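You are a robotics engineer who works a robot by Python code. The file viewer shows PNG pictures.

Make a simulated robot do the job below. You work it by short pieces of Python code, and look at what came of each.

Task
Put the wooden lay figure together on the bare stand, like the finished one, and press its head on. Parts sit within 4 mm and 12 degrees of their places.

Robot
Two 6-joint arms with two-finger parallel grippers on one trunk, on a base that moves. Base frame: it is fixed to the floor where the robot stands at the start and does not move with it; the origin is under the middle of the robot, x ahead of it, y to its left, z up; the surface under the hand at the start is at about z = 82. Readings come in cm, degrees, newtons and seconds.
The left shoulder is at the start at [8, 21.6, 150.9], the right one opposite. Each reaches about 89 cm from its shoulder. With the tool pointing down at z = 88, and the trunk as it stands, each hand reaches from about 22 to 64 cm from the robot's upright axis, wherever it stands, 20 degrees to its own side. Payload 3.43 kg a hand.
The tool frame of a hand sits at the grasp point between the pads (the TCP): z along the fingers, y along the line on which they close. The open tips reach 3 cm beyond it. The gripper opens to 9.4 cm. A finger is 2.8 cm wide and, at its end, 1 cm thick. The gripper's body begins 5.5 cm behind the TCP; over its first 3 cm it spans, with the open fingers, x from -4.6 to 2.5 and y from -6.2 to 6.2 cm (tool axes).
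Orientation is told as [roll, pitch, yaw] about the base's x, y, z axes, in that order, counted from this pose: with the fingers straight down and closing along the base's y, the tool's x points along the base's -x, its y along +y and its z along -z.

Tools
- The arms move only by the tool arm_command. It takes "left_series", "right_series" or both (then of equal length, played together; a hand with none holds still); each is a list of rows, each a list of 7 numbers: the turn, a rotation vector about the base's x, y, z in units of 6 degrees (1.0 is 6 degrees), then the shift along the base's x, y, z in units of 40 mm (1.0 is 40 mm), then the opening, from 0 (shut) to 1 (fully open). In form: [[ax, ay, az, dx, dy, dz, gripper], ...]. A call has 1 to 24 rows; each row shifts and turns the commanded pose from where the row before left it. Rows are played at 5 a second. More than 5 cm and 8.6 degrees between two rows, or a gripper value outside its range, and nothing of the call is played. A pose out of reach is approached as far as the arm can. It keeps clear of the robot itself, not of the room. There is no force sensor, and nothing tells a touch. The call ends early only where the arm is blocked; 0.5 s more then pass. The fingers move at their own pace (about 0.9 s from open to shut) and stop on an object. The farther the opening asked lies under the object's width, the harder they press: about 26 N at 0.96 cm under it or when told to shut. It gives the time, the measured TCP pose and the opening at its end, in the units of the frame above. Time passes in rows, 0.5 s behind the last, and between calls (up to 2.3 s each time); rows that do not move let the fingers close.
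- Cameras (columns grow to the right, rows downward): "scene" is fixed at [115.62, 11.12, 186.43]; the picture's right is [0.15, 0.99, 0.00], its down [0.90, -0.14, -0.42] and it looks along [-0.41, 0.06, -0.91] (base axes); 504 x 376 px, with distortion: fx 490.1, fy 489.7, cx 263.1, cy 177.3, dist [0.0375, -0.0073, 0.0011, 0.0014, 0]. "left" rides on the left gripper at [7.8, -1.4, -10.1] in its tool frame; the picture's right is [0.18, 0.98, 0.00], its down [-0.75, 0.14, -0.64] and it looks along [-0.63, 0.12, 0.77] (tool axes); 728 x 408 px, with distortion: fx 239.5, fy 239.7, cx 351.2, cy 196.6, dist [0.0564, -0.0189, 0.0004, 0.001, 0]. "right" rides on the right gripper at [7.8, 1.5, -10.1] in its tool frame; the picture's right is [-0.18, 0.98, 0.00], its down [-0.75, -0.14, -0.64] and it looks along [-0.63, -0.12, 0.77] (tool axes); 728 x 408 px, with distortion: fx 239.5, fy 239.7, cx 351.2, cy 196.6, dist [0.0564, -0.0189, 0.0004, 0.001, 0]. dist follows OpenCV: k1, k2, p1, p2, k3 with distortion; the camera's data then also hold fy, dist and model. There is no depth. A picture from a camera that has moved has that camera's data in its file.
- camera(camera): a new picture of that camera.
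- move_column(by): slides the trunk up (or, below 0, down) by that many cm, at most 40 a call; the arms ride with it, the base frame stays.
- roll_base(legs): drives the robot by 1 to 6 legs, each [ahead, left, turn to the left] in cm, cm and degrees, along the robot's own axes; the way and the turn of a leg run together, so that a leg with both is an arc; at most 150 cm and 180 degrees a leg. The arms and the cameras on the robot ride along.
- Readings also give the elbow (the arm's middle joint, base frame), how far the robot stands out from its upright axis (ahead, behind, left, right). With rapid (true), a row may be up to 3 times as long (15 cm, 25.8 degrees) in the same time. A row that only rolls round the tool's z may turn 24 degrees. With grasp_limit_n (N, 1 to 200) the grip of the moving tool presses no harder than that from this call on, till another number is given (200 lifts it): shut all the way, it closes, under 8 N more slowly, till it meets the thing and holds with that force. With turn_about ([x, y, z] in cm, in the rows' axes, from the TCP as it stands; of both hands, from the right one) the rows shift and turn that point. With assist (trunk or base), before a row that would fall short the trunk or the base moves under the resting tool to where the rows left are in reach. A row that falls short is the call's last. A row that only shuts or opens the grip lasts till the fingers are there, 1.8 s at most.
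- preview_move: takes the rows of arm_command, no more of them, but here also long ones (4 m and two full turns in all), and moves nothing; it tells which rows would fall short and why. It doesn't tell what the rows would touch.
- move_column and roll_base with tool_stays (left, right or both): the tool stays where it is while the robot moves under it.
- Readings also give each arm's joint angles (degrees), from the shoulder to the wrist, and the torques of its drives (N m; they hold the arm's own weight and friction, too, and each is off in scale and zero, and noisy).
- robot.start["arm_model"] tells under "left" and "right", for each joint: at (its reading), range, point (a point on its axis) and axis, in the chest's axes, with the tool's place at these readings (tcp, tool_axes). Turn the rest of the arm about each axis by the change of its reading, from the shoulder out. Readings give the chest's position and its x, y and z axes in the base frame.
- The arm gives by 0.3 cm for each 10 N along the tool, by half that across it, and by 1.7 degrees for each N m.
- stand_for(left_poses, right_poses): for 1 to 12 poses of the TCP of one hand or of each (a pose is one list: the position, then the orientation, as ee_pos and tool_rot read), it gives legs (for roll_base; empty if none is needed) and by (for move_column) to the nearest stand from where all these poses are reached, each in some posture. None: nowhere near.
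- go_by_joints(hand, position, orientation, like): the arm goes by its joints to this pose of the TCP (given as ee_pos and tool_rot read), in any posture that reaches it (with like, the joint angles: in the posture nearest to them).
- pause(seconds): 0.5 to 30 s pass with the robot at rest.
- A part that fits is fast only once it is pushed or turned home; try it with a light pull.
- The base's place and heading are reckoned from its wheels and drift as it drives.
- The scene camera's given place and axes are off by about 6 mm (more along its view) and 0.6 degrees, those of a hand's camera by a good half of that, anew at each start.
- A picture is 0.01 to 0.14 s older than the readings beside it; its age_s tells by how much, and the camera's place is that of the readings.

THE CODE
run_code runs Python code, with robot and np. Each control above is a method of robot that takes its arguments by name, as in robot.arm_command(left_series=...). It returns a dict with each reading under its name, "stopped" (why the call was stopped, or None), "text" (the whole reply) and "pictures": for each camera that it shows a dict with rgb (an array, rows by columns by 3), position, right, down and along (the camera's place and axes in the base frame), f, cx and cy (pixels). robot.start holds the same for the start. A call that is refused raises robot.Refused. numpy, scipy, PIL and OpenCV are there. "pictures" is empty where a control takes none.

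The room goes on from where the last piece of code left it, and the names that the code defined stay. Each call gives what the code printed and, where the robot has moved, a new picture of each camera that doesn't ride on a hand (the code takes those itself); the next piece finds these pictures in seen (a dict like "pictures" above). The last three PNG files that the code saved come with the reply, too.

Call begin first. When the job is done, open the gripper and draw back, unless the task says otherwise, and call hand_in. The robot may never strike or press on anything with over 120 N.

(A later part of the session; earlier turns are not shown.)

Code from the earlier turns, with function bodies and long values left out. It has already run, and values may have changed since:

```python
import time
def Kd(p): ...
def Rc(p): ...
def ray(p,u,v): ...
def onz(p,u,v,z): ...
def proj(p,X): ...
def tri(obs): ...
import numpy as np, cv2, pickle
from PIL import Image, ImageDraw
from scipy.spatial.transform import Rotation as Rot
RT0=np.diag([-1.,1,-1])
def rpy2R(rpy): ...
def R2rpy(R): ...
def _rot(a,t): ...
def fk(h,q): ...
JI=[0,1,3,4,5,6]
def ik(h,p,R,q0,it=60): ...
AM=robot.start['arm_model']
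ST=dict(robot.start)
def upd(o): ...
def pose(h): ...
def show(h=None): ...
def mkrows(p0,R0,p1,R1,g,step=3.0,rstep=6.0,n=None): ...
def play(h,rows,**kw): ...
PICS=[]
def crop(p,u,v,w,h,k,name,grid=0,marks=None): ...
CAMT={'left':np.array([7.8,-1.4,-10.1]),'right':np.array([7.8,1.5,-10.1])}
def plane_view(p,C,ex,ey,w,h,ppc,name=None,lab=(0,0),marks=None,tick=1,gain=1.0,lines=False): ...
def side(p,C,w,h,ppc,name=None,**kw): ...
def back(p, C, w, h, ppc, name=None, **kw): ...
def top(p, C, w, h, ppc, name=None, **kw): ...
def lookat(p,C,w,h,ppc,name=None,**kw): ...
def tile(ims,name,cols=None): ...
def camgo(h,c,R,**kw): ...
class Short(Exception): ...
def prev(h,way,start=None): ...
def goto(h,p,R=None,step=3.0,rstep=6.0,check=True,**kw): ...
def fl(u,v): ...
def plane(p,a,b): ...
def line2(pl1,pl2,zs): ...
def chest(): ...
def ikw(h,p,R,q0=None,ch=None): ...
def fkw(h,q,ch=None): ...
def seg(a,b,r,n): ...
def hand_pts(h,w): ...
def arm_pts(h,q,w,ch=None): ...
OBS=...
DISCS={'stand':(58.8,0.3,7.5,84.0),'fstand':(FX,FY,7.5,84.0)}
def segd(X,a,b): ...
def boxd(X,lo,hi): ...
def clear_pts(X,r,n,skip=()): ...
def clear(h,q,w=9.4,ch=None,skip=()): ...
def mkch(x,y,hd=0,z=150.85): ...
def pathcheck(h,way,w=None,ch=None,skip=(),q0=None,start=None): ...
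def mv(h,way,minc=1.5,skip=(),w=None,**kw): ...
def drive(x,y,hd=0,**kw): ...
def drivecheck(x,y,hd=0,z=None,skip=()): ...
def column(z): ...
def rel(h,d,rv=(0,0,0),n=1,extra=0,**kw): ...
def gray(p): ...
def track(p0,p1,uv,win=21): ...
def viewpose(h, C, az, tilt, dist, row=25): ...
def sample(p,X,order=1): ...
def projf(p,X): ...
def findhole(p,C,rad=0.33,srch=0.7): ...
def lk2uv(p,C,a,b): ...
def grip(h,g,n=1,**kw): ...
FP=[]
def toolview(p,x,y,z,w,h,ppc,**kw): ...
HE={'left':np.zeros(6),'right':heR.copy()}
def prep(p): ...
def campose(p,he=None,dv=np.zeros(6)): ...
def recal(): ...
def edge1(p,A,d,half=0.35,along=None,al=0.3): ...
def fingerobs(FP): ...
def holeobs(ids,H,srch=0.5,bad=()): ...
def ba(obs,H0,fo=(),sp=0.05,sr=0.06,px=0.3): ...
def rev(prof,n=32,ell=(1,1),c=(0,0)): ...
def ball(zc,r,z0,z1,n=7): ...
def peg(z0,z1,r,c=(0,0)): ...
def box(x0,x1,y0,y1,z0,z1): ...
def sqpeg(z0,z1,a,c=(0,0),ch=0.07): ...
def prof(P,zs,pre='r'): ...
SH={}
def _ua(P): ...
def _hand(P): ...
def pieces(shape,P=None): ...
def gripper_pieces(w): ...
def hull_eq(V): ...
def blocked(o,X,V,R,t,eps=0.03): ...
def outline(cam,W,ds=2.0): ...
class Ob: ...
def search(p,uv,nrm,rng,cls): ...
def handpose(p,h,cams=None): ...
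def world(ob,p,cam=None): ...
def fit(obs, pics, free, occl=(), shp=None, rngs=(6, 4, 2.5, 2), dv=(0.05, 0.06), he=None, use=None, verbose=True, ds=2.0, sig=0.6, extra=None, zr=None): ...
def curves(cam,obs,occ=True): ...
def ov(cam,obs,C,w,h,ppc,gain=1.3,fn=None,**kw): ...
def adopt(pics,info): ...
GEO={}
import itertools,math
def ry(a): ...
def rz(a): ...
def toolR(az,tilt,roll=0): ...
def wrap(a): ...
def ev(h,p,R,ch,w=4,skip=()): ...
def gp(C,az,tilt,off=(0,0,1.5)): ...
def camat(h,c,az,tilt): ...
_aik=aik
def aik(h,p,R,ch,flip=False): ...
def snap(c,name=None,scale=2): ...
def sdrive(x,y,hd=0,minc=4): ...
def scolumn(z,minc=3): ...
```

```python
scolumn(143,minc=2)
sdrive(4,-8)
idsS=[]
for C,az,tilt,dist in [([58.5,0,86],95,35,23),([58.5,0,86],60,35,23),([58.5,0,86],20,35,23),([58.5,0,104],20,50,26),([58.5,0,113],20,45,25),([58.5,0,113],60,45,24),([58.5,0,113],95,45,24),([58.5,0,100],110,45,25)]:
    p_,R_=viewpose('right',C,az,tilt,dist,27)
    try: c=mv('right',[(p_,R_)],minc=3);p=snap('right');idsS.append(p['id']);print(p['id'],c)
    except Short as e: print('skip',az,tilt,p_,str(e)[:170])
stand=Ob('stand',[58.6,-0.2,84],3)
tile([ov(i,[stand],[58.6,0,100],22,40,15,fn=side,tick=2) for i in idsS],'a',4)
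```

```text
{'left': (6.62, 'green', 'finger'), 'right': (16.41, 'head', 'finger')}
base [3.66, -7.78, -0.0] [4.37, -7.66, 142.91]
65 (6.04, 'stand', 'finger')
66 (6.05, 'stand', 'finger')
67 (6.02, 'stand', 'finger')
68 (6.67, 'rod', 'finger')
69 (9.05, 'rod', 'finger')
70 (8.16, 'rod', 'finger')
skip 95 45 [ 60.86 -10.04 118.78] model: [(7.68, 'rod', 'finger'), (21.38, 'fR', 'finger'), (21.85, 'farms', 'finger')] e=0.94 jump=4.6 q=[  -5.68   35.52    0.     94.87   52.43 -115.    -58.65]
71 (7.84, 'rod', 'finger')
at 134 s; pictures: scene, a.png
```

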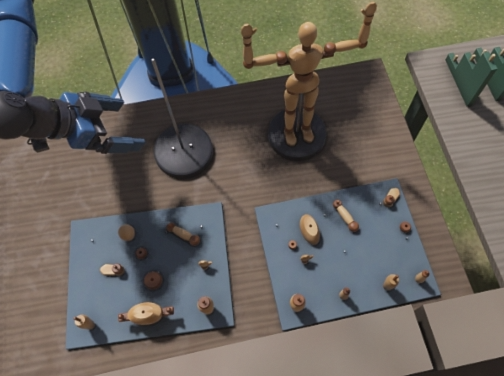

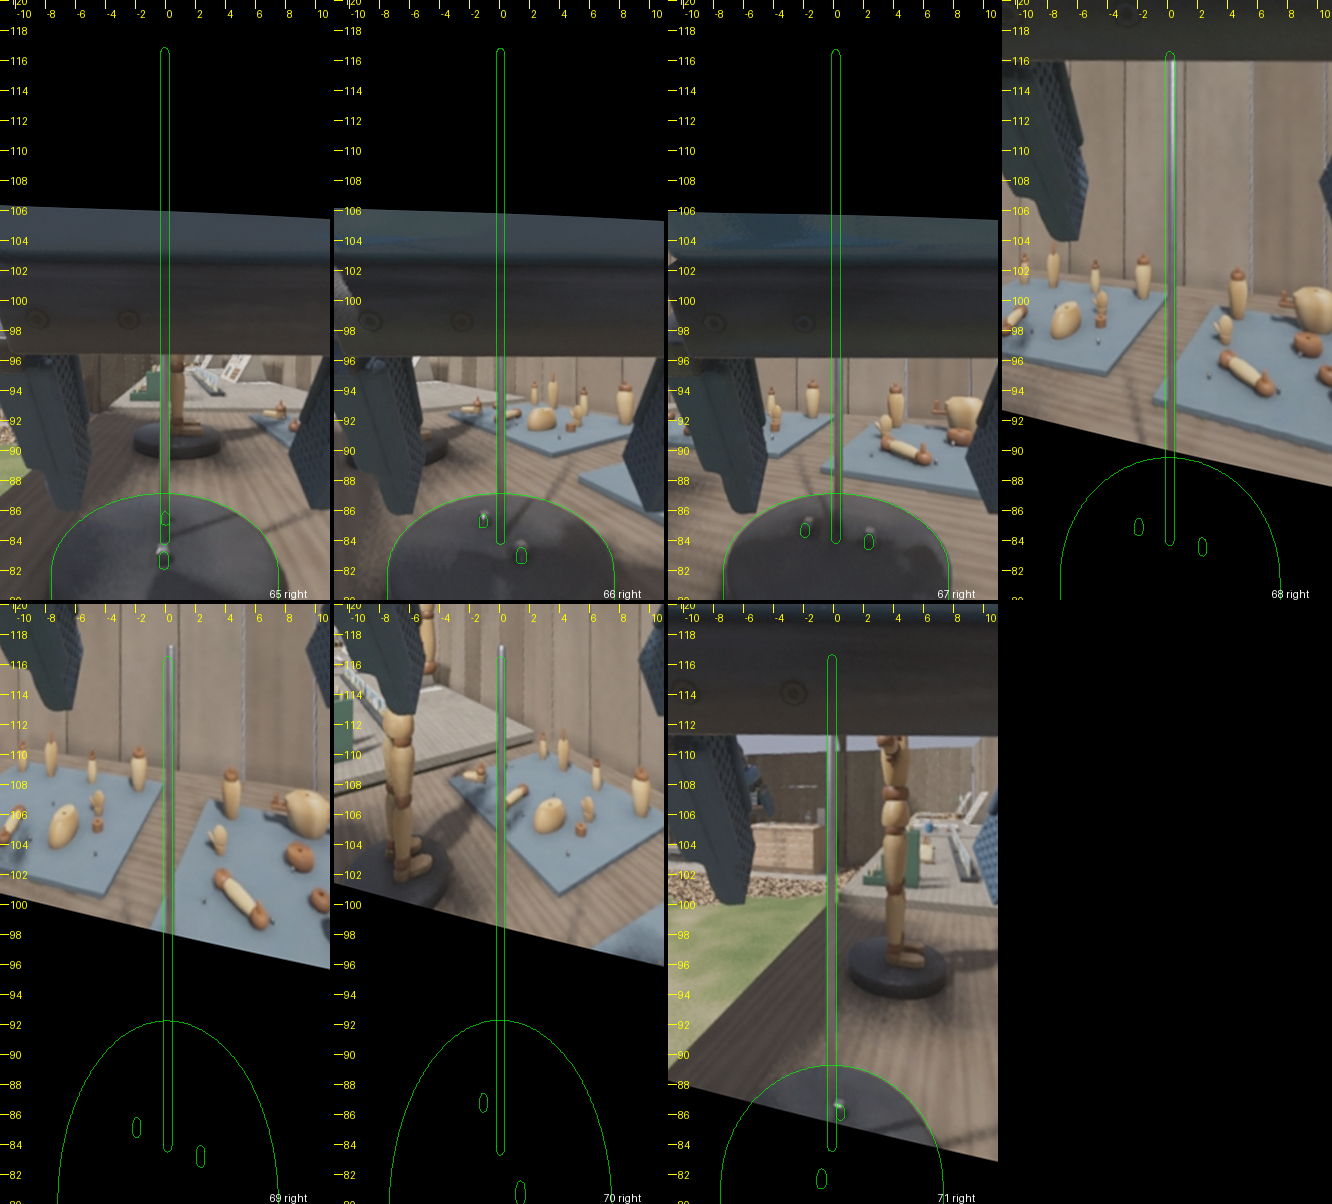

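```python
SH['stand'][0].update(T=33.2,hp=1.1)
info=fit({'s':stand},idsS,{'s':[1,1,.3,0,0,3]},rngs=(6,4,3,2,2),shp={'stand':list(SH['stand'][0])})
C_=info['cams'];print(np.round(info['dv'],2))
tile([ov(C_[i],[stand],stand.at([0,0,0.5]),7,4,68,gain=1.8) for i in(0,1,2)]+[lookat(C_[i],stand.at([0,0,0.5]),7,4,68,gain=1.8) for i in(0,1,2)]+[ov(C_[4],[stand],stand.at([0,0,32]),7,4,68),lookat(C_[4],stand.at([0,0,32]),7,4,68),lookat(C_[5],stand.at([0,0,32]),7,4,68)],'a',3)
print(ST['chest position'],ST['robot x, y, heading'])
```

```text
s stand [58.58 -0.38 83.97] yaw 2.7 lean [0. 0.] sd [0.03 0.03 0.04 0.   0.   0.42] n 1895 inl 0.87
stand {'R': 7.02, 'rr': 0.29, 'T': 33.27, 'yp': 2.08, 'hp': 1.29, 'rp': 0.31}
[[-0.    0.02 -0.01 -0.02 -0.04  0.  ]
 [ 0.03  0.    0.03 -0.04 -0.02 -0.01]
 [ 0.    0.02  0.02 -0.08  0.01  0.  ]
 [ 0.   -0.01  0.   -0.08 -0.03 -0.  ]
 [-0.01  0.01 -0.   -0.04 -0.01  0.  ]
 [ 0.   -0.   -0.   -0.02 -0.04 -0.  ]
 [-0.03 -0.04 -0.03  0.01 -0.15  0.01]]
[3.76, -7.84, 142.87] [3.61, -7.81, -0.0]
at 134 s; pictures: a.png
```

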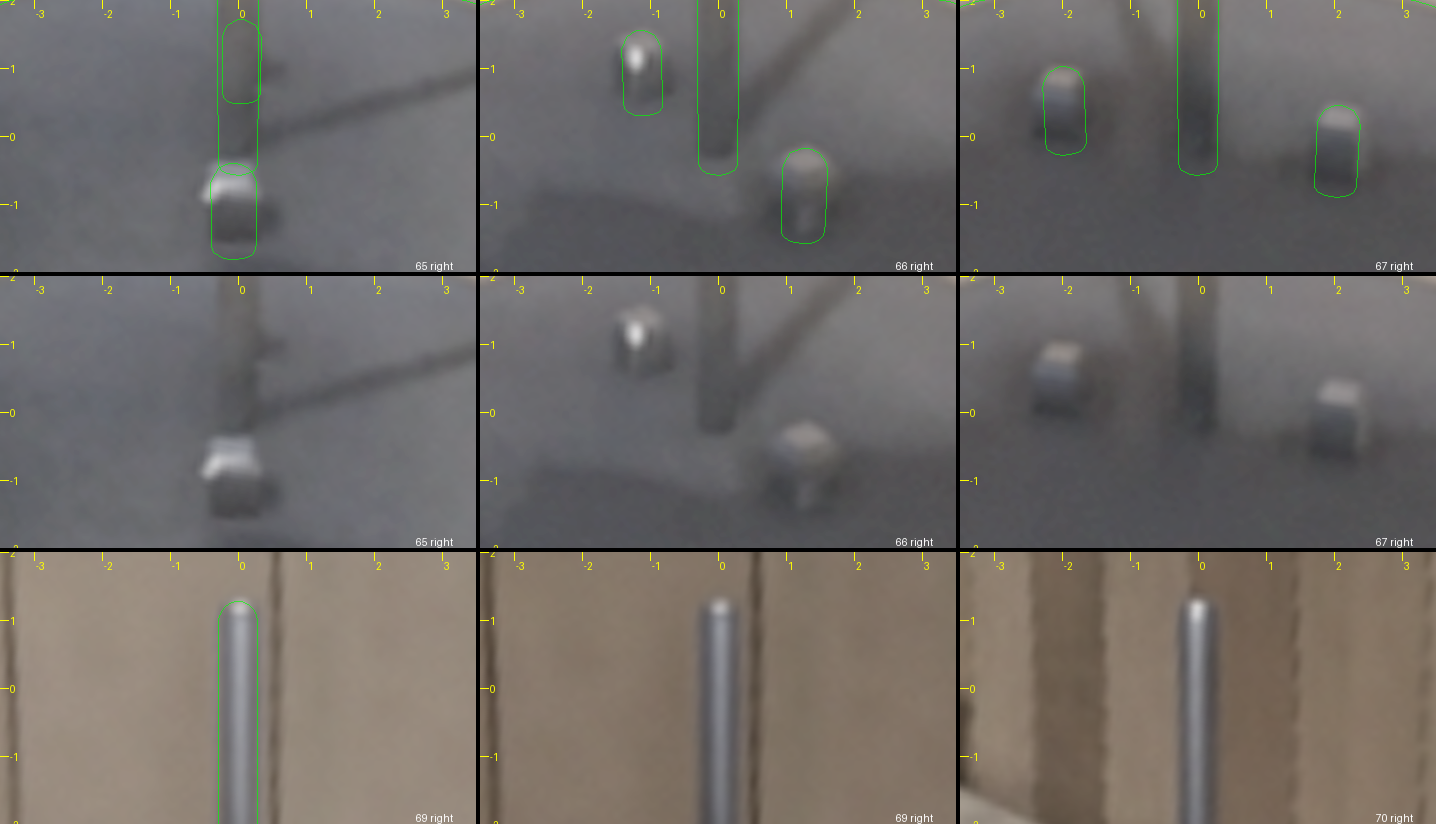

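```python
SH['stand']=(dict(R=7.02,rr=.29,T=33.0,yp=2.1,hp=.95,a=.35,ze=-0.45,R2=6.5),lambda P:[(rev([(-2.2,P['R']),(P['ze'],P['R']),(0,P['R2'])],64),'K'),(peg(0,P['T'],P['rr']),'S'),(sqpeg(0,P['hp'],P['a'],(0,-P['yp'])),'S'),(sqpeg(0,P['hp'],P['a'],(0,P['yp'])),'S')])
stand.pos[2]=84.24
OBS['rod']=([58.58,-0.38,84],[58.58,-0.38,117.0],0.32);DISCS['stand']=(58.58,-0.38,7.1,84.25)
idsF=[]
mv('right',[([52,-22,105],toolR(70,40))])
print(mv('left',[([30,50,106],toolR(45,30)),([42,36,104],toolR(0,30))],minc=3))
F0=[59.0,27.5]
for z,az,tilt,dist,row in [(88,0,30,25,25),(88,-35,25,25,25),(88,-60,15,25,25),(100,-40,40,26,28),(104,0,55,24,28),(114,0,45,28,30),(112,-30,35,28,30),(100,0,10,28,40),(88,30,10,28,30),(90,35,40,25,25),(102,35,55,25,30),(114,30,50,28,32),(92,0,65,22,30)]:
    p_,R_=viewpose('left',F0+[z],az,tilt,dist,row)
    try: c=mv('left',[(p_,R_)],minc=3);p=snap('left');idsF.append(p['id']);print(p['id'],c)
    except Short as e: print('skip',z,az,tilt,p_,str(e)[:170])
tile([Image.fromarray(PICS[i]['rgb'][::-1,::-1][100:]).resize((485,205),Image.LANCZOS) for i in idsF],'a',3)
show()
```

```text
(12.33, 'fbody2', 'finger')
72 (4.45, 'fbody', 'finger')
73 (3.52, 'fbody2', 'box')
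skip 88 -60 15 [57.27 33.39 99.42] model: [(-1.35, 'farms', 'wrist'), (-1.04, 'fL', 'wrist'), (-0.49, 'fbody2', 'box')] e=0.0 jump=3.6 q=[  29.56   24.27    0.     86.6    15.99 -110.    -83.9 ]
74 (4.27, 'fL', 'finger')
75 (4.75, 'fL', 'finger')
skip 114 0 45 [ 44.57  28.95 119.61] model: [(6.63, 'fbody', 'finger'), (7.38, 'fbody2', 'finger'), (8.05, 'farms', 'finger')] e=1.61 jump=5.4 q=[  39.76    4.8     0.    147.     29.55 -113.66  -17.61]
skip 112 -30 35 [ 48.26  35.37 120.03] model: [(1.24, 'fL', 'finger'), (5.27, 'farms', 'finger'), (5.74, 'fhead', 'finger')] e=7.55 jump=7.9 q=[  47.     25.27    0.    124.69   46.94 -115.    -39.62]
skip 100 0 10 [ 46.94  28.95 109.42] model: [(2.61, 'fbody', 'finger'), (3.6, 'fbody2', 'finger'), (4.24, 'farms', 'finger')] e=7.94 jump=5.7 q=[  25.86   12.8     0.    127.27    5.73 -115.    -21.71]
skip 88 30 10 [ 50.82  24.45 100.87] model: [(2.72, 'fbody', 'box'), (3.84, 'farms', 'box'), (4.16, 'fbody2', 'box')] e=0.0 jump=5.5 q=[  14.02    7.19    0.    114.77   -2.98 -112.3    14.67]
76 (4.9, 'fbody', 'finger')
77 (5.42, 'fbody', 'finger')
skip 114 30 50 [ 45.27  21.25 117.36] model: [(6.04, 'farms', 'finger'), (6.25, 'fR', 'finger'), (6.96, 'fbody', 'finger')] e=4.54 jump=4.6 q=[ -0.8   -7.98   0.   147.   -23.42 -98.87  17.18]
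skip 92 0 65 [49.5  28.95 92.86] left hand would fall short: row 1 (row 1: the arm would meet the robot's body; short by 5.4 cm and 14.0 degrees; the last pose is in reach with the trunk moved by -20.0 c
left [48.09, 21.95, 104.65] [-0.1, -54.6, 35.1] w 9.4 q [-3.6, -18.6, 0.0, 131.9, -33.0, -69.0, 37.9] elb [3.82, 14.54, 107.35]
right [52.07, -22.17, 104.92] [-0.1, -40.0, 70.0] w 9.33 q [8.3, 5.6, 0.0, 116.0, 41.1, -106.8, -60.8] elb [18.88, -30.56, 107.3]
base [3.61, -7.81, -0.0] chest [3.73, -7.86, 142.87] t 151.6
at 152 s; pictures: scene, a.png
```

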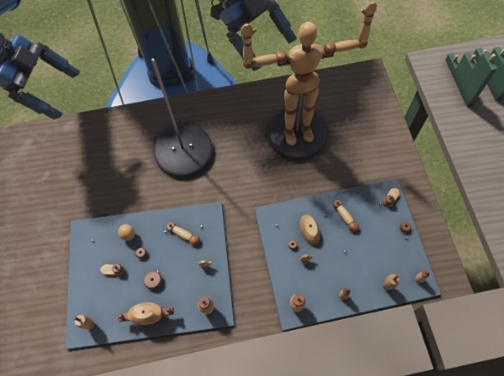

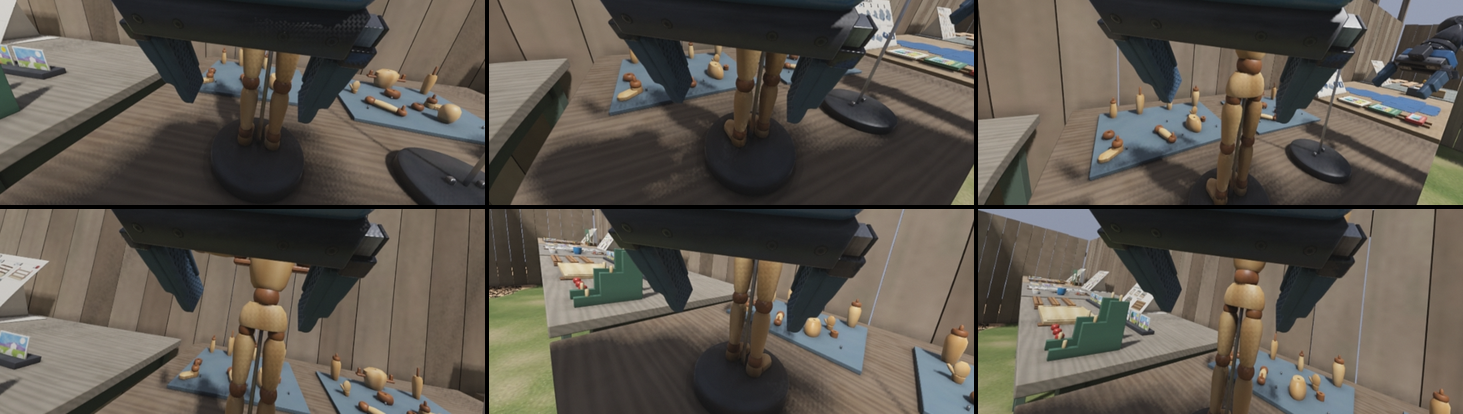

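```python
def views(h,L,minc=3):
    out=[]
    for C,az,tilt,dist,row in L:
        p_,R_=viewpose(h,C,az,tilt,dist,row)
        try: c=mv(h,[(p_,R_)],minc=minc);p=snap(h);out.append(p['id']);print(p['id'],c)
        except Short as e: print('skip',C,az,tilt,p_,str(e)[:150])
    return out
mv('right',[([52,-30,105],toolR(70,40))])
S0=[58.6,-0.4]
idsL=views('left',[(S0+[88],-10,30,26,25),(S0+[88],-45,25,25,25),(S0+[86],-45,5,25,25),(S0+[100],-40,45,26,28)])
FL=[]
mv('left',[([44,12,100],toolR(-30,25))])
for g in(1,0.6,0.0): grip('left',g);FL.append(snap('left'))
grip('left',1)
mv('left',[([42,20,104],toolR(0,40))])
scolumn(150.8)
idsF+=views('left',[(F0+[114],0,50,28,32),(F0+[114],-25,50,30,32),(F0+[114],25,55,30,32)])
mv('left',[([40,36,112],toolR(10,40))])
idsFR=views('right',[(F0+[112],60,55,36,30),(F0+[110],45,50,32,30),(F0+[96],50,40,32,28)])
tile([Image.fromarray(PICS[i]['rgb'][::-1,::-1][100:]).resize((485,205),Image.LANCZOS) for i in idsL+idsF[6:]+idsFR],'a',3)
show()
```

```text
78 (6.71, 'rod', 'finger')
79 (5.85, 'fR', 'body')
skip [58.6, -0.4, 86] -45 5 [56.87  3.38 98.29] model: [(-0.36, 'rod', 'box'), (5.29, 'fR', 'wrist'), (5.78, 'farms', 'body')] e=0.0 jump=4.6 q=[ -11.64   17.09    0.     96.64    2.91 -109.5   -32.
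80 (5.12, 'fR', 'body')
skip [59.0, 27.5, 114] 0 50 [ 43.98  28.95 117.36] left hand would fall short: row 1 (row 1: the arm would meet the robot's body; short by 10.0 cm and 10.0 degrees; another posture of the arm reaches t
skip [59.0, 27.5, 114] -25 50 [ 44.21  36.   117.64] left hand would fall short: row 1 (row 1: the arm would meet the robot's body; short by 16.6 cm and 26.0 degrees; another posture of the arm reaches t
84 (9.99, 'fR', 'finger')
Traceback (most recent call last):
  File "code33", line 19, in <module>
    mv('left',[([40,36,112],toolR(10,40))])
    ~~^^^^^^^^^^^^^^^^^^^^^^^^^^^^^^^^^^^^^
  File "code13", line 6, in mv
    if 'every row is in reach' not in t: raise Short(t)
                                         ^^^^^^^^^^^^^^
Short: left hand would fall short: row 1 (row 1: the arm would meet the robot's body; short by 11.9 cm and 17.0 degrees; another posture of the arm reaches the last pose; with assist the robot looks for a place from which the rows are in reach)
at 169 s; pictures: scene
```

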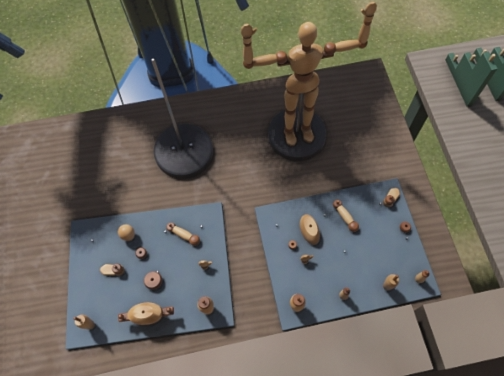

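```python
show()
def probe(h,q):
    t,R,P=fkw(h,q);return t,R,P
q0=np.array(ST['left_joint angles'])
ok='every row is in reach'
for j1 in(-40,-20,-10,0,10,20,30,45,60,90):
    res=[]
    for j2 in(5,0,-5,-10,-15,-20,-25,-30,-40):
        way=[fkw('left',q)[:2] for q in([q0[0],10,0,110,q0[4],-70,q0[6]],[(q0[0]+j1)/2,10,0,110,0,-70,0],[j1,10,0,110,0,-70,0],[j1,j2,0,110,0,-70,0])]
        t=prev('left',way);res.append('.' if ok in t else ('B' if 'row 4:' in t else '?'))
    print(j1,''.join(res))
```

```text
left [42.93, 21.37, 116.22] [0.0, -55.3, 24.8] w 9.4 q [2.1, -29.1, 0.0, 145.1, -20.7, -64.4, 22.7] elb [-2.58, 13.14, 117.45]
right [52.25, -29.84, 112.88] [-0.3, -39.9, 70.1] w 9.33 q [19.8, 8.3, 0.0, 112.7, 44.3, -113.0, -68.8] elb [20.44, -32.39, 115.56]
base [3.61, -7.81, -0.0] chest [3.82, -7.74, 150.86] t 169.2
-40 .........
-20 .........
-10 .........
0 .........
10 .........
20 ......BBB
30 .....BBBB
45 ....BBBBB
60 ....BBBBB
90 ....BBBBB
at 169 s; pictures: scene
```

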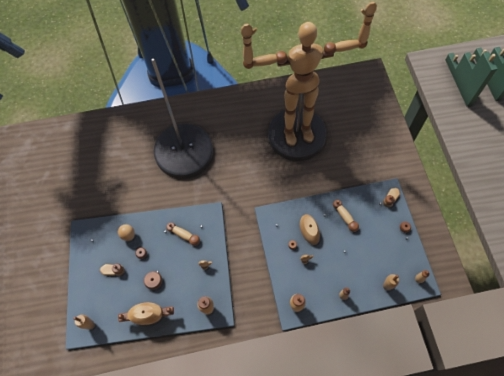

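```python
HELD={'left':None,'right':None}
_HP={}
def hand_pts_c(h,w):
    k=(h,round(w,1))
    if k not in _HP: _HP[k]=hand_pts(h,w)
    return _HP[k]
def shape_spheres(shape):
    X=[];r=[]
    for V,c in pieces(shape):
        lo,hi=V.min(0),V.max(0);d=hi-lo;ax=d.argmax();rr=np.sort(d)[1]/2
        if d[2]<2*rr*0.9 and ax!=2: rr=max(d[2]/2,np.sort(d)[1]/2*0.9)
        for t in np.linspace(lo[ax]+min(rr,d[ax]/2),hi[ax]-min(rr,d[ax]/2),max(1,int(d[ax]/max(rr,.3))+1)):
            x=(lo+hi)/2;x[ax]=t;X.append(x);r.append(rr)
    return np.array(X),np.array(r)
_T=np.linspace(0,1,10)[:,None]
def arm_pts(h,q,w,ch=None):
    t,R,P=fkw(h,q,ch);X,r,n=hand_pts_c(h,w);X=X@R.T+t
    E=np.vstack([P[1]+(P[3]-P[1])*_T,P[3]+(P[4]-P[3])*_T[::3],P[4]+(P[5]-P[4])*_T])
    X=np.vstack([X,E]);r=np.r_[r,[6.0]*10,[5.5]*4,[4.2]*10];n=n+['upper']*10+['elbow']*4+['fore']*10
    if HELD[h] is not None:
        o=HELD[h];Y,rr=shape_spheres(o.shape);X=np.vstack([X,(Y@o.R.T+o.pos)@R.T+t]);r=np.r_[r,rr];n=n+['held']*len(rr)
    return X,r,n
def pathcheck(h,way,w=None,ch=None,skip=(),start=None,stop=None):
    ch=ch or chest();w=ST[h+'_gripper_width'] if w is None else w
    p0,R0=start or pose(h);q,m0=aik(h,p0,R0,ch);worst={};mm=99;jump=0;m0=min(m0,0)
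    if q is None: q=np.array(ST[h+'_joint angles'])
    oh='left' if h=='right' else 'right';oX,orr,_=arm_pts(oh,ST[oh+'_joint angles'],ST[oh+'_gripper_width'],ch)
    keep=np.r_[np.arange(0,len(oX),7),np.arange(len(oX)-45,len(oX))];oX=oX[keep];orr=orr[keep]
    for p,R in way:
        p=np.array(p,float);rv=Rot.from_matrix(R@R0.T).as_rotvec();n=int(max(1,np.linalg.norm(p-p0)/1.5,np.degrees(np.linalg.norm(rv))/4))
        for t in np.arange(1,n+1)/n:
            qn,m=aik(h,p0+(p-p0)*t,Rot.from_rotvec(rv*t).as_matrix()@R0,ch);mm=min(mm,m-m0)
            if qn is None or mm<-1: return [(-99,'reach','')],99,0,qn
            jump=max(jump,np.abs(qn-q).max());q=qn;X,r,nn=arm_pts(h,q,w,ch);cl=clear_pts(X,r,nn,skip)[:4]
            if 'other' not in skip:
                D=np.linalg.norm(X[:,None]-oX[None],axis=2)-r[:,None]-orr[None];cl.append((round(float(D.min()),2),'other',nn[D.min(1).argmin()]))
            for d,k,l in cl:
                if k not in worst or d<worst[k][0]: worst[k]=(d,k,l)
            if stop is not None and min(c[0] for c in cl)<stop: return sorted(worst.values())[:3],0,jump,q
        p0,R0=p,R
    return sorted(worst.values())[:3],0,round(float(jump),1),q
def azt(R):
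    z=R[:,2];y=R[:,1];az=np.degrees(np.arctan2(-y[0],y[1]));f=rz(az)@[1,0,0];return az,np.degrees(np.arctan2(z@f,-z[2]))
RNG=np.random.default_rng(0)
def mvs(h,p,R,minc=2.5,skip=(),tries=250,**kw):
    p=np.array(p,float);p0,R0=pose(h);ch=chest();q,m=aik(h,p,R,ch)
    if m<-1: raise Short('goal out of reach %s %s'%(q,m))
    w=ST[h+'_gripper_width'];cg=clear(h,q,w,ch,skip)[0];cs=clear(h,ST[h+'_joint angles'],w,ch,skip)[0]
    if cg[0]<minc: raise Short('goal clearance %s'%(cg,))
    mc=min(minc,cs[0]-0.15);a0,t0=azt(R0);a1,t1=azt(R)
    for k in range(tries):
        way=[];s=min(1,0.25+k/80)
        for f in([] if k==0 else [0.5] if k%3 else [0.25,0.75]):
            f=f+RNG.normal()*0.2*s
            way.append((p0+(p-p0)*f+RNG.normal(size=3)*7*s+[0,0,2*s],toolR(a0+(a1-a0)*f+RNG.normal()*12*s,t0+(t1-t0)*f+RNG.normal()*(0 if HELD[h] else 8)*s)))
        if k==0 and abs(a1-a0)>150: way=[((p0+p)/2,toolR((a0+a1)/2,(t0+t1)/2))]
        way.append((p,R));res,e,j,_=pathcheck(h,way,skip=skip,stop=mc)
        if res[0][0]>=mc and j<25 and 'every row is in reach' in prev(h,way): return mv(h,way,minc=mc,skip=skip,**kw)
    raise Short('no path')
def views(h,L,minc=3):
    out=[]
    for C,az,tilt,dist,row in L:
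        p_,R_=viewpose(h,C,az,tilt,dist,row)
        try: c=mvs(h,p_,R_,minc=minc);p=snap(h);out.append(p['id']);print(p['id'],c)
        except Short as e: print('skip',C,az,tilt,p_,str(e)[:150])
    return out
idsF+=views('left',[(F0+[116],0,50,24,32),(F0+[117],-15,45,25,32),(F0+[116],35,50,25,32)])
print(mvs('left',[44,44,110],toolR(35,35)))
idsFR=views('right',[(F0+[113],60,55,34,30),(F0+[113],45,50,30,30),(F0+[96],50,40,30,28)])
tile([Image.fromarray(PICS[i]['rgb'][::-1,::-1][100:]).resize((485,205),Image.LANCZOS) for i in idsL+idsF[6:]+idsFR],'a',3)
show()
```

```text
85 (6.62, 'farms', 'finger')
86 (6.06, 'fL', 'finger')
87 (4.3, 'fR', 'finger')
(4.58, 'fbody', 'finger')
88 (3.16, 'rod', 'finger')
89 (4.94, 'fR', 'finger')
90 (4.35, 'fR', 'finger')
left [43.85, 44.18, 109.87] [-0.1, -34.7, 34.6] w 9.4 q [46.7, -0.8, 0.0, 120.2, 6.8, -85.2, -10.5] elb [13.98, 15.9, 114.71]
right [50.26, 14.59, 104.58] [0.1, -40.1, 50.1] w 9.33 q [-48.5, 15.8, 0.0, 86.9, 1.3, -62.7, -1.8] elb [20.64, -19.27, 116.86]
base [3.61, -7.81, -0.0] chest [3.83, -7.65, 150.8] t 186.2
at 186 s; pictures: scene, a.png
```

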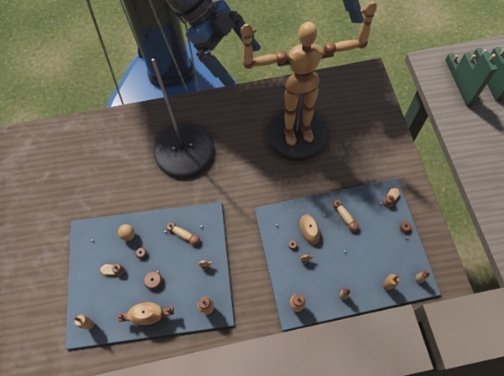

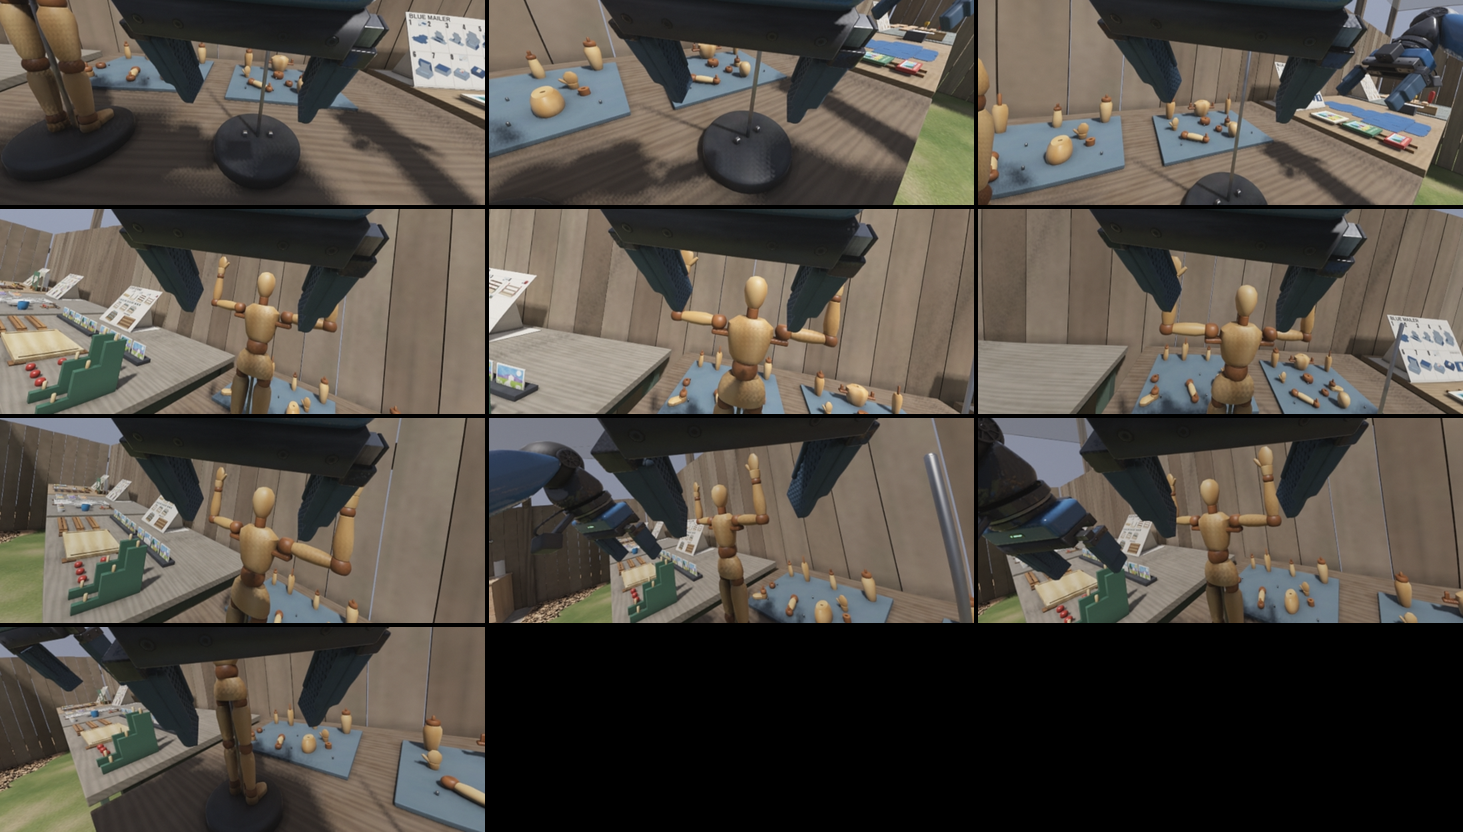

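```python
def layout(st):
    S={k:v[0] for k,v in SH.items()};L={};z=0;yp=S['stand']['yp']
    def add(n,sh,y,z,yaw=0): L[n]=Ob(sh,st.at([0,y,z]),st.yaw+yaw)
    for sh in('foot','shin','knee','thigh'):
        add(sh+'L',sh,yp,z);add(sh+'R',sh,-yp,z);z+=S[sh]['H']
    for sh in('pelvis','waist','chest','neck','head'):
        add(sh,sh,0,z)
        if sh=='chest': za=z+S['chest']['zs']
        z+=S[sh]['H']
    for sd,s in(('L',1),('R',-1)):
        add('uarm'+sd,'uarm',s*S['chest']['yp'],za,90*s);y=s*(S['chest']['yp']+S['uarm']['L'])
        add('farm'+sd,'farm',y,za+S['uarm']['H']);add('hand'+sd,'hand',y,za+S['uarm']['H']+S['farm']['H'],180 if s>0 else 0)
    return L
SH['head'][0]['r0']=0.75
fst=Ob('stand',[59.0,27.5,84.24],3)
def _fig(P):
    out=[]
    for n,o in layout(Ob('stand',[0,0,0])).items(): out+=[(V@o.R.T+o.pos,c) for V,c in pieces(o.shape)]
    return out
SH['fig']=({'a':0},_fig)
fig=Ob('fig',[59.0,27.5,84.24],3)
t0=time.time()
info=fit({'f':fig},idsFR+[70,71],{'f':[1,1,.3,0,0,3]},rngs=(8,5,3),ds=3)
def fingextra(fo):
    def f(O,C):
        he=f.he(C);return []
    return f
info=fit({'f':fig,'s':stand},idsF+idsL+idsFR+idsS,{'f':[1,1,.3,0,0,3],'s':[.1,.1,.1,0,0,1]},rngs=(8,5,3,2),ds=3,he='left')
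print(info['he'],info['hesd'],time.time()-t0)
C_={p['id']:p for p in info['cams']}
tile([ov(C_[i],[fig],fig.at([0,0,30]),28,22,25,fn=side) for i in(86,89)]+[ov(C_[i],[fig],fig.at([0,0,11]),28,22,25,fn=side) for i in(72,90)],'a',2)
```

```text
f fig [58.69 27.78 83.83] yaw 3.2 lean [0. 0.] sd [0.03 0.03 0.03 0.   0.   0.08] n 1638 inl 0.60
f fig [58.6  27.59 83.96] yaw 2.9 lean [0. 0.] sd [0.02 0.02 0.02 0.   0.   0.04] n 6910 inl 0.64
s stand [58.66 -0.32 84.03] yaw 2.9 lean [0. 0.] sd [0.02 0.02 0.02 0.   0.   0.25] n 2475 inl 0.91
[-0.05 -0.21 -0.28  0.09  0.36 -0.19] [0.02 0.03 0.02 0.03 0.03 0.03] 21.539077043533325
at 186 s; pictures: a.png
```

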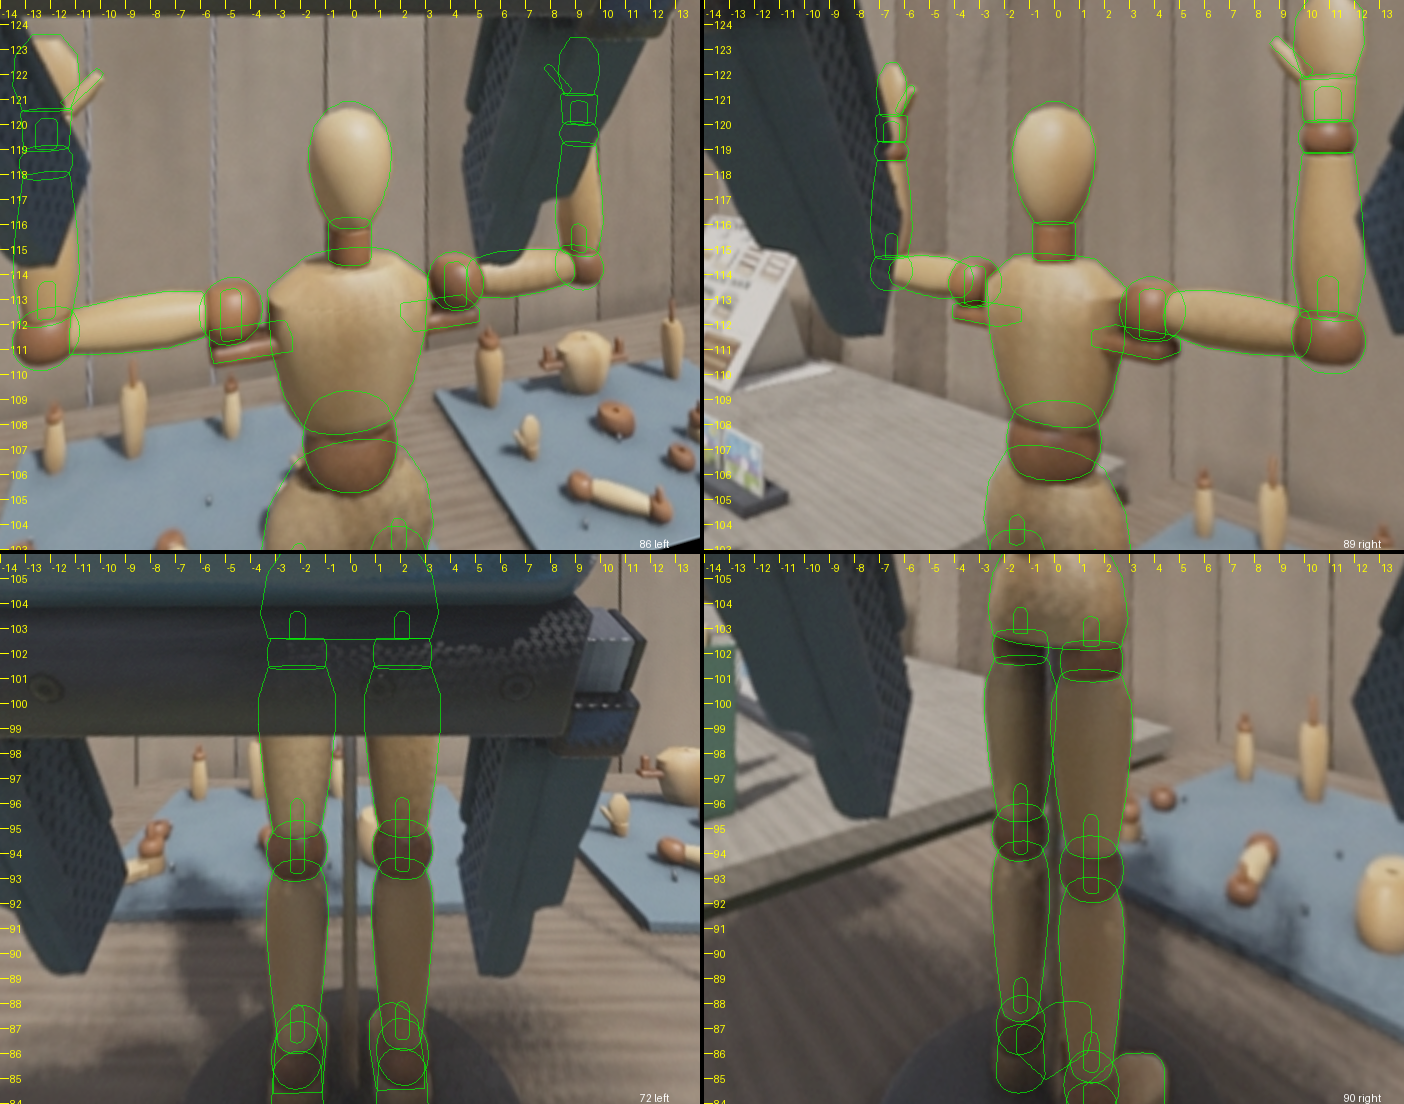

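```python
HE['left']=HE['left']+info['he'];recal()
allid=idsF+idsL+idsFR+idsS
FG=layout(Ob('stand',fig.pos,fig.yaw));CF=info['cams']
t0=time.time()
for rep in range(2):
    for n,o in FG.items():
        sh={o.shape:list(SH[o.shape][0])} if n in('pelvis','neck','farmR','head') else None
        if sh and n!='farmR': sh={o.shape:[k for k in SH[o.shape][0]]}
        if n=='farmR': sh={'farm':['r0','r1','r2','r3','hb','b0','b1','b2']}
        near=[q for k,q in FG.items() if k!=n and np.linalg.norm(q.pos-o.pos)<13]
        fit({n:o},CF,{n:[.1,.1,.2,0,0,3 if o.shape in('foot','pelvis','chest','uarm','hand') else 0]},occl=near,dv=(0,0),rngs=(4,2.5,2),shp=sh,verbose=False)
    fit({'s':stand},CF,{'s':[.1,.1,0.2,0,0,1]},dv=(0,0),rngs=(3,2),shp={'stand':list(SH['stand'][0])},verbose=rep==1)
    def _fig(P,FG={k:v.copy() for k,v in FG.items()},f=fig.copy()):
        return [((V@o.R.T+o.pos-f.pos)@f.R,c) for o in FG.values() for V,c in pieces(o.shape)]
    SH['fig']=({'a':0},_fig)
    info=fit({'f':fig,'s':stand},allid,{'f':[.1,.1,.1,0,0,1],'s':[.1,.1,.1,0,0,1]},rngs=(3,2),ds=3,he='left')
    HE['left']=HE['left']+info['he'];recal();CF=info['cams'];print(HE['left'],np.std(info['dv'],0))
for n,o in FG.items(): print(n,fig.R.T@(o.pos-[*fig.pos[:2],0]),round(o.yaw-fig.yaw,1))
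for k in('pelvis','neck','farm','head'): print(k,{a:round(float(b),2) for a,b in SH[k][0].items()})
print(time.time()-t0)
_=fingerobs(FL)
tile([toolview(p,1.4,0,0,14,9,50,gain=1.6,lines=True) for p in (FL[0],FL[2],FP[0],FP[3])],'a',2)
```

```text
f fig [58.61 27.59 83.97] yaw 2.9 lean [0. 0.] sd [0.02 0.02 0.02 0.   0.   0.04] n 7106 inl 0.78
s stand [58.66 -0.31 84.06] yaw 3.0 lean [0. 0.] sd [0.02 0.02 0.02 0.   0.   0.25] n 2572 inl 0.92
[-0.08 -0.22 -0.31  0.07  0.4  -0.2 ] [0.05 0.06 0.1  0.05 0.04 0.02]
s stand [58.66 -0.31 84.06] yaw 3.1 lean [0. 0.] sd [0.   0.   0.01 0.   0.   0.21] n 3861 inl 0.91
stand {'R': 7.02, 'rr': 0.29, 'T': 33.14, 'yp': 2.1, 'hp': 0.93, 'a': 0.34, 'ze': -0.44, 'R2': 6.4}
f fig [58.61 27.59 83.97] yaw 2.9 lean [0. 0.] sd [0.02 0.02 0.02 0.   0.   0.03] n 7111 inl 0.79
s stand [58.66 -0.31 84.07] yaw 3.0 lean [0. 0.] sd [0.02 0.02 0.02 0.   0.   0.25] n 2563 inl 0.91
[-0.09 -0.23 -0.32  0.05  0.42 -0.2 ] [0.05 0.06 0.09 0.05 0.03 0.02]
footL [-0.02  2.07 84.03] -0.5
footR [-0.08 -2.16 84.03] 1.3
shinL [-0.    2.12 86.66] -0.0
shinR [-0.02 -2.11 86.71] -0.0
kneeL [ 0.01  2.12 93.37] -0.0
kneeR [-0.02 -2.12 93.38] -0.0
thighL [ 0.    2.12 95.07] -0.0
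thighR [-0.02 -2.12 95.06] -0.0
pelvis [  0.03   0.01 102.69] 0.4
waist [  0.03   0.01 106.17] -0.0
chest [ -0.01  -0.01 108.22] -0.0
neck [  0.03   0.01 114.47] -0.0
head [  0.04   0.   115.71] -0.0
uarmL [ -0.     4.73 112.2 ] 89.1
farmL [  0.12  11.04 113.8 ] -0.0
handL [  0.14  11.   119.42] -173.6
uarmR [ -0.01  -4.74 112.21] -89.5
farmR [  0.   -11.   113.85] -0.0
handR [  0.07 -10.96 119.47] 0.5
pelvis {'r0': 3.29, 'r1': 3.55, 'r2': 3.16, 'r3': 2.38, 'H': 3.4, 'e': 0.54}
neck {'r0': 0.84, 'H': 1.57}
farm {'r0': 0.75, 'r1': 0.96, 'r2': 0.85, 'r3': 0.64, 'hb': 4.72, 'b0': 0.63, 'b1': 0.73, 'b2': 0.48, 'H': 5.8, 'T': 6.8, 'a': 0.3}
head {'r0': 0.67, 'r1': 1.25, 'r2': 1.53, 'r3': 1.7, 'r4': 1.52, 'r5': 1.01, 'r6': 0.2, 'H': 4.93, 'e': 1.0}
35.6798357963562
9.4 -1 -0.8 -1.31 | 9.4 -1 1.8 -0.87 | 9.4 1 -0.8 1.67 | 9.4 1 1.8 1.21 | 
5.6 -1 -0.8 -1.29 | 5.6 -1 1.8 -0.92 | 5.6 1 -0.8 1.67 | 5.6 1 1.8 1.21 | 
0.02 -1 -0.8 -1.2 | 0.02 -1 1.8 -0.85 | 0.02 1 -0.8 1.57 | 0.02 1 1.8 1.14 |
at 186 s; pictures: a.png
```

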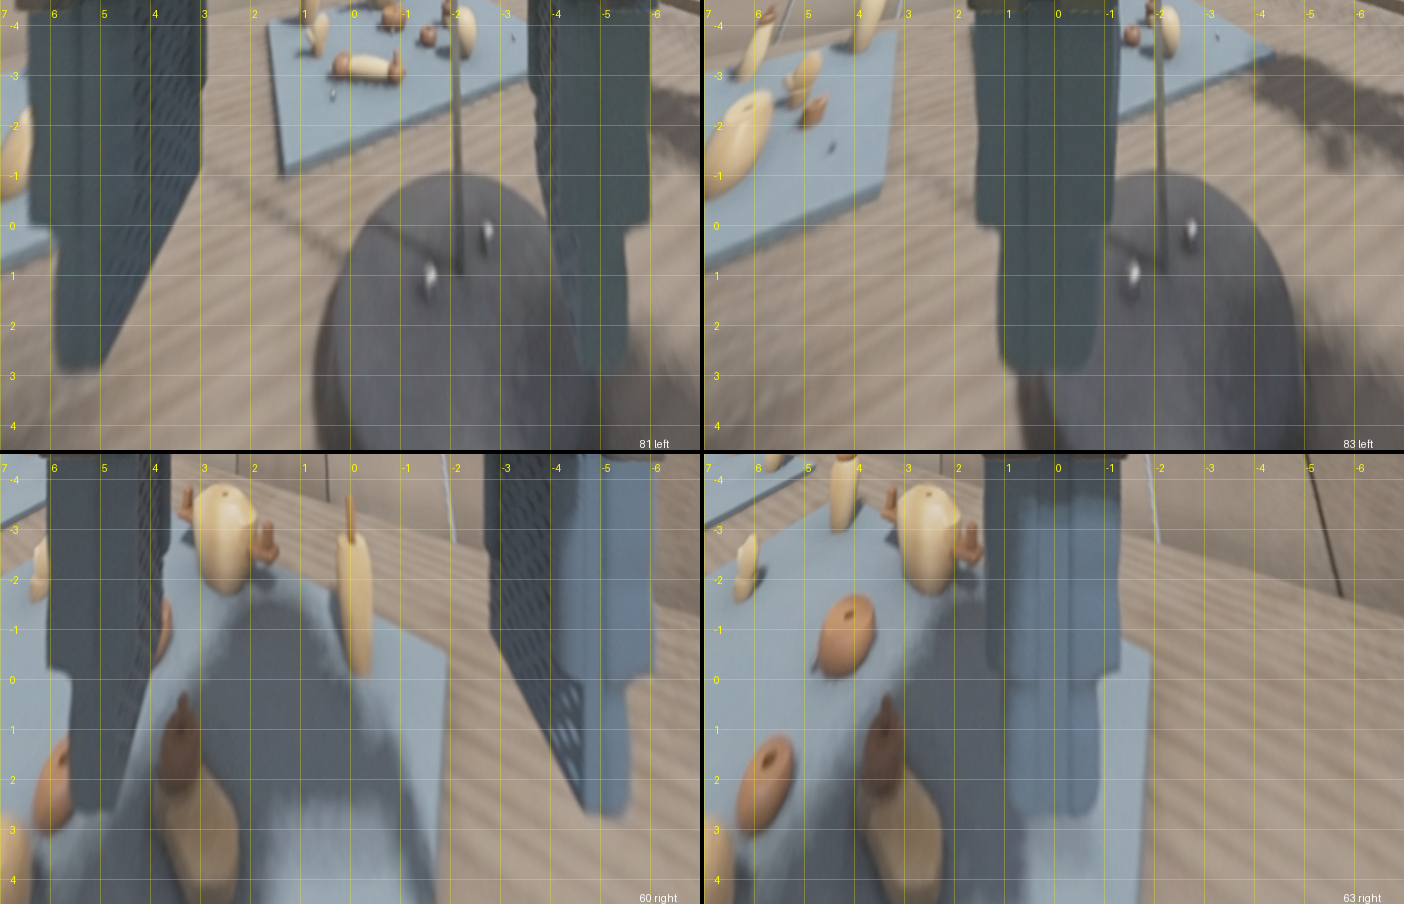

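```python
foL=fingerobs(FL)
def fingres(fo,cam):
    # camera pose in the tool frame, from any refined camera of this hand
    o=cam['tR'].T@(cam['position']-cam['tp']);M=cam['tR'].T@Rc(cam);r=[]
    for i,sy,z,uv in fo:
        p=PICS[i];w_=M@(Rc(p).T@ray(p,*uv));Q=o+w_*(1.38-o[0])/w_[0];r.append(Q[1]-sy*(p['w']/2+(0.95 if z>0 else 1.39)))
    return np.array(r)
for rep in range(2):
    info=fit({'f':fig,'s':stand},allid,{'f':[.1,.1,.1,0,0,1],'s':[.1,.1,.1,0,0,1]},rngs=(3,2),ds=3,he='left',sig=2.0,extra=lambda O,C:fingres(foL,C[0])/0.03)
    HE['left']=HE['left']+info['he'];recal();CF=info['cams'];print(HE['left'],info['hesd'],fingres(foL,CF[0]))
for p,d in zip(CF,info['dv']): print(p['id'],p['cam'],round(p['chest'][2]),d)
```

```text
9.4 -1 -0.8 -1.31 | 9.4 -1 1.8 -0.87 | 9.4 1 -0.8 1.67 | 9.4 1 1.8 1.21 | 
5.6 -1 -0.8 -1.29 | 5.6 -1 1.8 -0.92 | 5.6 1 -0.8 1.67 | 5.6 1 1.8 1.21 | 
0.02 -1 -0.8 -1.2 | 0.02 -1 1.8 -0.85 | 0.02 1 -0.8 1.57 | 0.02 1 1.8 1.14 | 
f fig [58.55 27.45 84.  ] yaw 2.7 lean [0. 0.] sd [0.02 0.02 0.02 0.   0.   0.1 ] n 6924 inl 0.70
s stand [58.62 -0.34 84.19] yaw 3.0 lean [0. 0.] sd [0.02 0.02 0.03 0.   0.   0.7 ] n 2566 inl 0.88
[-0.26 -0.38 -0.35 -0.    0.59 -0.23] [0.02 0.02 0.03 0.05 0.06 0.05] [ 0.03  0.02 -0.   -0.    0.01 -0.07  0.03  0.03  0.05 -0.05 -0.01  0.01]
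f fig [58.54 27.43 84.01] yaw 2.7 lean [0. 0.] sd [0.02 0.02 0.02 0.   0.   0.1 ] n 6912 inl 0.70
s stand [58.61 -0.34 84.2 ] yaw 3.1 lean [0. 0.] sd [0.02 0.02 0.03 0.   0.   0.7 ] n 2559 inl 0.88
[-0.26 -0.38 -0.35  0.01  0.59 -0.23] [0.02 0.02 0.03 0.05 0.06 0.05] [ 0.03  0.02 -0.   -0.    0.01 -0.07  0.03  0.03  0.05 -0.05 -0.02  0.01]
72 left 143 [-0.   -0.   -0.03  0.02  0.01  0.  ]
73 left 143 [ 0.02  0.04 -0.    0.   -0.    0.01]
74 left 143 [ 0.    0.03 -0.01  0.   -0.   -0.  ]
75 left 143 [-0.01  0.    0.    0.    0.    0.  ]
76 left 143 [-0.01  0.   -0.01  0.    0.    0.  ]
77 left 143 [ 0.01 -0.03 -0.03 -0.01  0.01 -0.01]
84 left 151 [-0.02  0.02  0.03  0.01 -0.01  0.01]
85 left 151 [-0.02 -0.02  0.04 -0.   -0.   -0.01]
86 left 151 [-0.01  0.    0.02  0.   -0.   -0.01]
87 left 151 [-0.    0.01  0.06  0.02 -0.01  0.01]
78 left 143 [-0.01  0.04 -0.08 -0.03  0.02  0.02]
79 left 143 [ 0.01  0.04 -0.02  0.01  0.    0.01]
80 left 143 [-0.01 -0.03 -0.04 -0.03  0.01 -0.01]
88 right 151 [-0.01 -0.06  0.03 -0.01 -0.01 -0.01]
89 right 151 [ 0.05 -0.04  0.04 -0.   -0.03 -0.03]
90 right 151 [ 0.   -0.01 -0.01 -0.01  0.   -0.  ]
65 right 143 [ 0.02 -0.02 -0.02 -0.01 -0.01 -0.  ]
66 right 143 [ 0.02 -0.01  0.02  0.01 -0.01 -0.  ]
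67 right 143 [-0.    0.03  0.01 -0.01 -0.   -0.  ]
68 right 143 [-0.01  0.01 -0.02 -0.03 -0.01  0.01]
69 right 143 [-0.02  0.02  0.03  0.02 -0.01  0.02]
70 right 143 [ 0.   -0.01 -0.01 -0.01 -0.   -0.  ]
71 right 143 [ 0.01 -0.   -0.01 -0.01 -0.02 -0.  ]
at 186 s; pictures: none, as the robot has not moved
```

```python
for rep in range(2):
    for n,o in FG.items():
        sh={o.shape:list(SH[o.shape][0])} if n in('pelvis',) else None
        if n=='farmR': sh={'farm':['r0','r1','r2','r3','hb','b0','b1','b2']}
        if rep==0: o.pos[:2]+=[-0.06,-0.15]
        near=[q for k,q in FG.items() if k!=n and np.linalg.norm(q.pos-o.pos)<13]
        fit({n:o},CF,{n:[.1,.1,.2,0,0,3 if o.shape in('foot','pelvis','chest','uarm','hand') else 0]},occl=near,dv=(0,0),rngs=(4,2.5,2),shp=sh,verbose=False)
    def _fig(P,FG={k:v.copy() for k,v in FG.items()},f=fig.copy()):
        return [((V@o.R.T+o.pos-f.pos)@f.R,c) for o in FG.values() for V,c in pieces(o.shape)]
    SH['fig']=({'a':0},_fig)
    info=fit({'f':fig,'s':stand},allid,{'f':[.1,.1,.1,0,0,1],'s':[.1,.1,.1,0,0,1]},rngs=(3,2),ds=3,he='left',sig=1.5,extra=lambda O,C:fingres(foL,C[0])/0.03)
    HE['left']=HE['left']+info['he'];recal();CF=info['cams'];print(HE['left'],np.std(info['dv'],0))
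for n,o in FG.items(): print(n,fig.R.T@(o.pos-[*fig.pos[:2],0]),round(o.yaw-fig.yaw,1))
for k in('pelvis','neck','farm','head'): print(k,{a:round(float(b),2) for a,b in SH[k][0].items()})
c={p['id']:p for p in CF}
tile([side(c[85],fig.at([0,0,31]),10,14,48,lines=True),side(c[75],fig.at([0,0,20]),10,14,48,lines=True,gain=1.3),side(c[89],fig.at([0,-11,34]),8,14,48,lines=True)],'a')
```

```text
f fig [58.54 27.43 84.  ] yaw 2.7 lean [0. 0.] sd [0.02 0.02 0.02 0.   0.   0.07] n 6968 inl 0.77
s stand [58.61 -0.34 84.2 ] yaw 3.1 lean [0. 0.] sd [0.02 0.02 0.02 0.   0.   0.57] n 2574 inl 0.89
[-0.24 -0.38 -0.33 -0.02  0.54 -0.2 ] [0.02 0.03 0.03 0.02 0.01 0.01]
f fig [58.54 27.43 83.99] yaw 2.7 lean [0. 0.] sd [0.02 0.02 0.02 0.   0.   0.07] n 6981 inl 0.79
s stand [58.61 -0.34 84.2 ] yaw 3.1 lean [0. 0.] sd [0.02 0.02 0.02 0.   0.   0.57] n 2567 inl 0.89
[-0.24 -0.38 -0.31 -0.02  0.53 -0.19] [0.02 0.03 0.03 0.02 0.01 0.01]
footL [-0.05  2.07 84.23] -0.8
footR [-0.09 -2.13 84.24] 0.1
shinL [-0.03  2.1  86.87] 0.2
shinR [-0.03 -2.1  86.9 ] 0.2
kneeL [-0.01  2.1  93.56] 0.2
kneeR [-0.03 -2.11 93.55] 0.2
thighL [-0.02  2.09 95.17] 0.2
thighR [-0.01 -2.11 95.17] 0.2
pelvis [  0.    -0.   102.82] 0.2
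waist [  0.03   0.   106.21] 0.2
chest [ -0.02  -0.02 108.23] -0.3
neck [  0.05   0.   114.32] 0.2
head [  0.06  -0.   115.66] 0.2
uarmL [ -0.03   4.68 112.19] 88.9
farmL [  0.07  10.95 113.83] 0.2
handL [  0.08  10.86 119.37] -172.9
uarmR [  0.04  -4.71 112.18] -88.9
farmR [  0.07 -10.96 113.83] 0.2
handR [  0.12 -10.93 119.39] 2.0
pelvis {'r0': 3.33, 'r1': 3.51, 'r2': 3.09, 'r3': 2.27, 'H': 3.4, 'e': 0.56}
neck {'r0': 0.84, 'H': 1.57}
farm {'r0': 0.74, 'r1': 0.96, 'r2': 0.84, 'r3': 0.64, 'hb': 4.68, 'b0': 0.61, 'b1': 0.71, 'b2': 0.48, 'H': 5.8, 'T': 6.8, 'a': 0.3}
head {'r0': 0.67, 'r1': 1.25, 'r2': 1.53, 'r3': 1.7, 'r4': 1.52, 'r5': 1.01, 'r6': 0.2, 'H': 4.93, 'e': 1.0}
at 186 s; pictures: a.png
```

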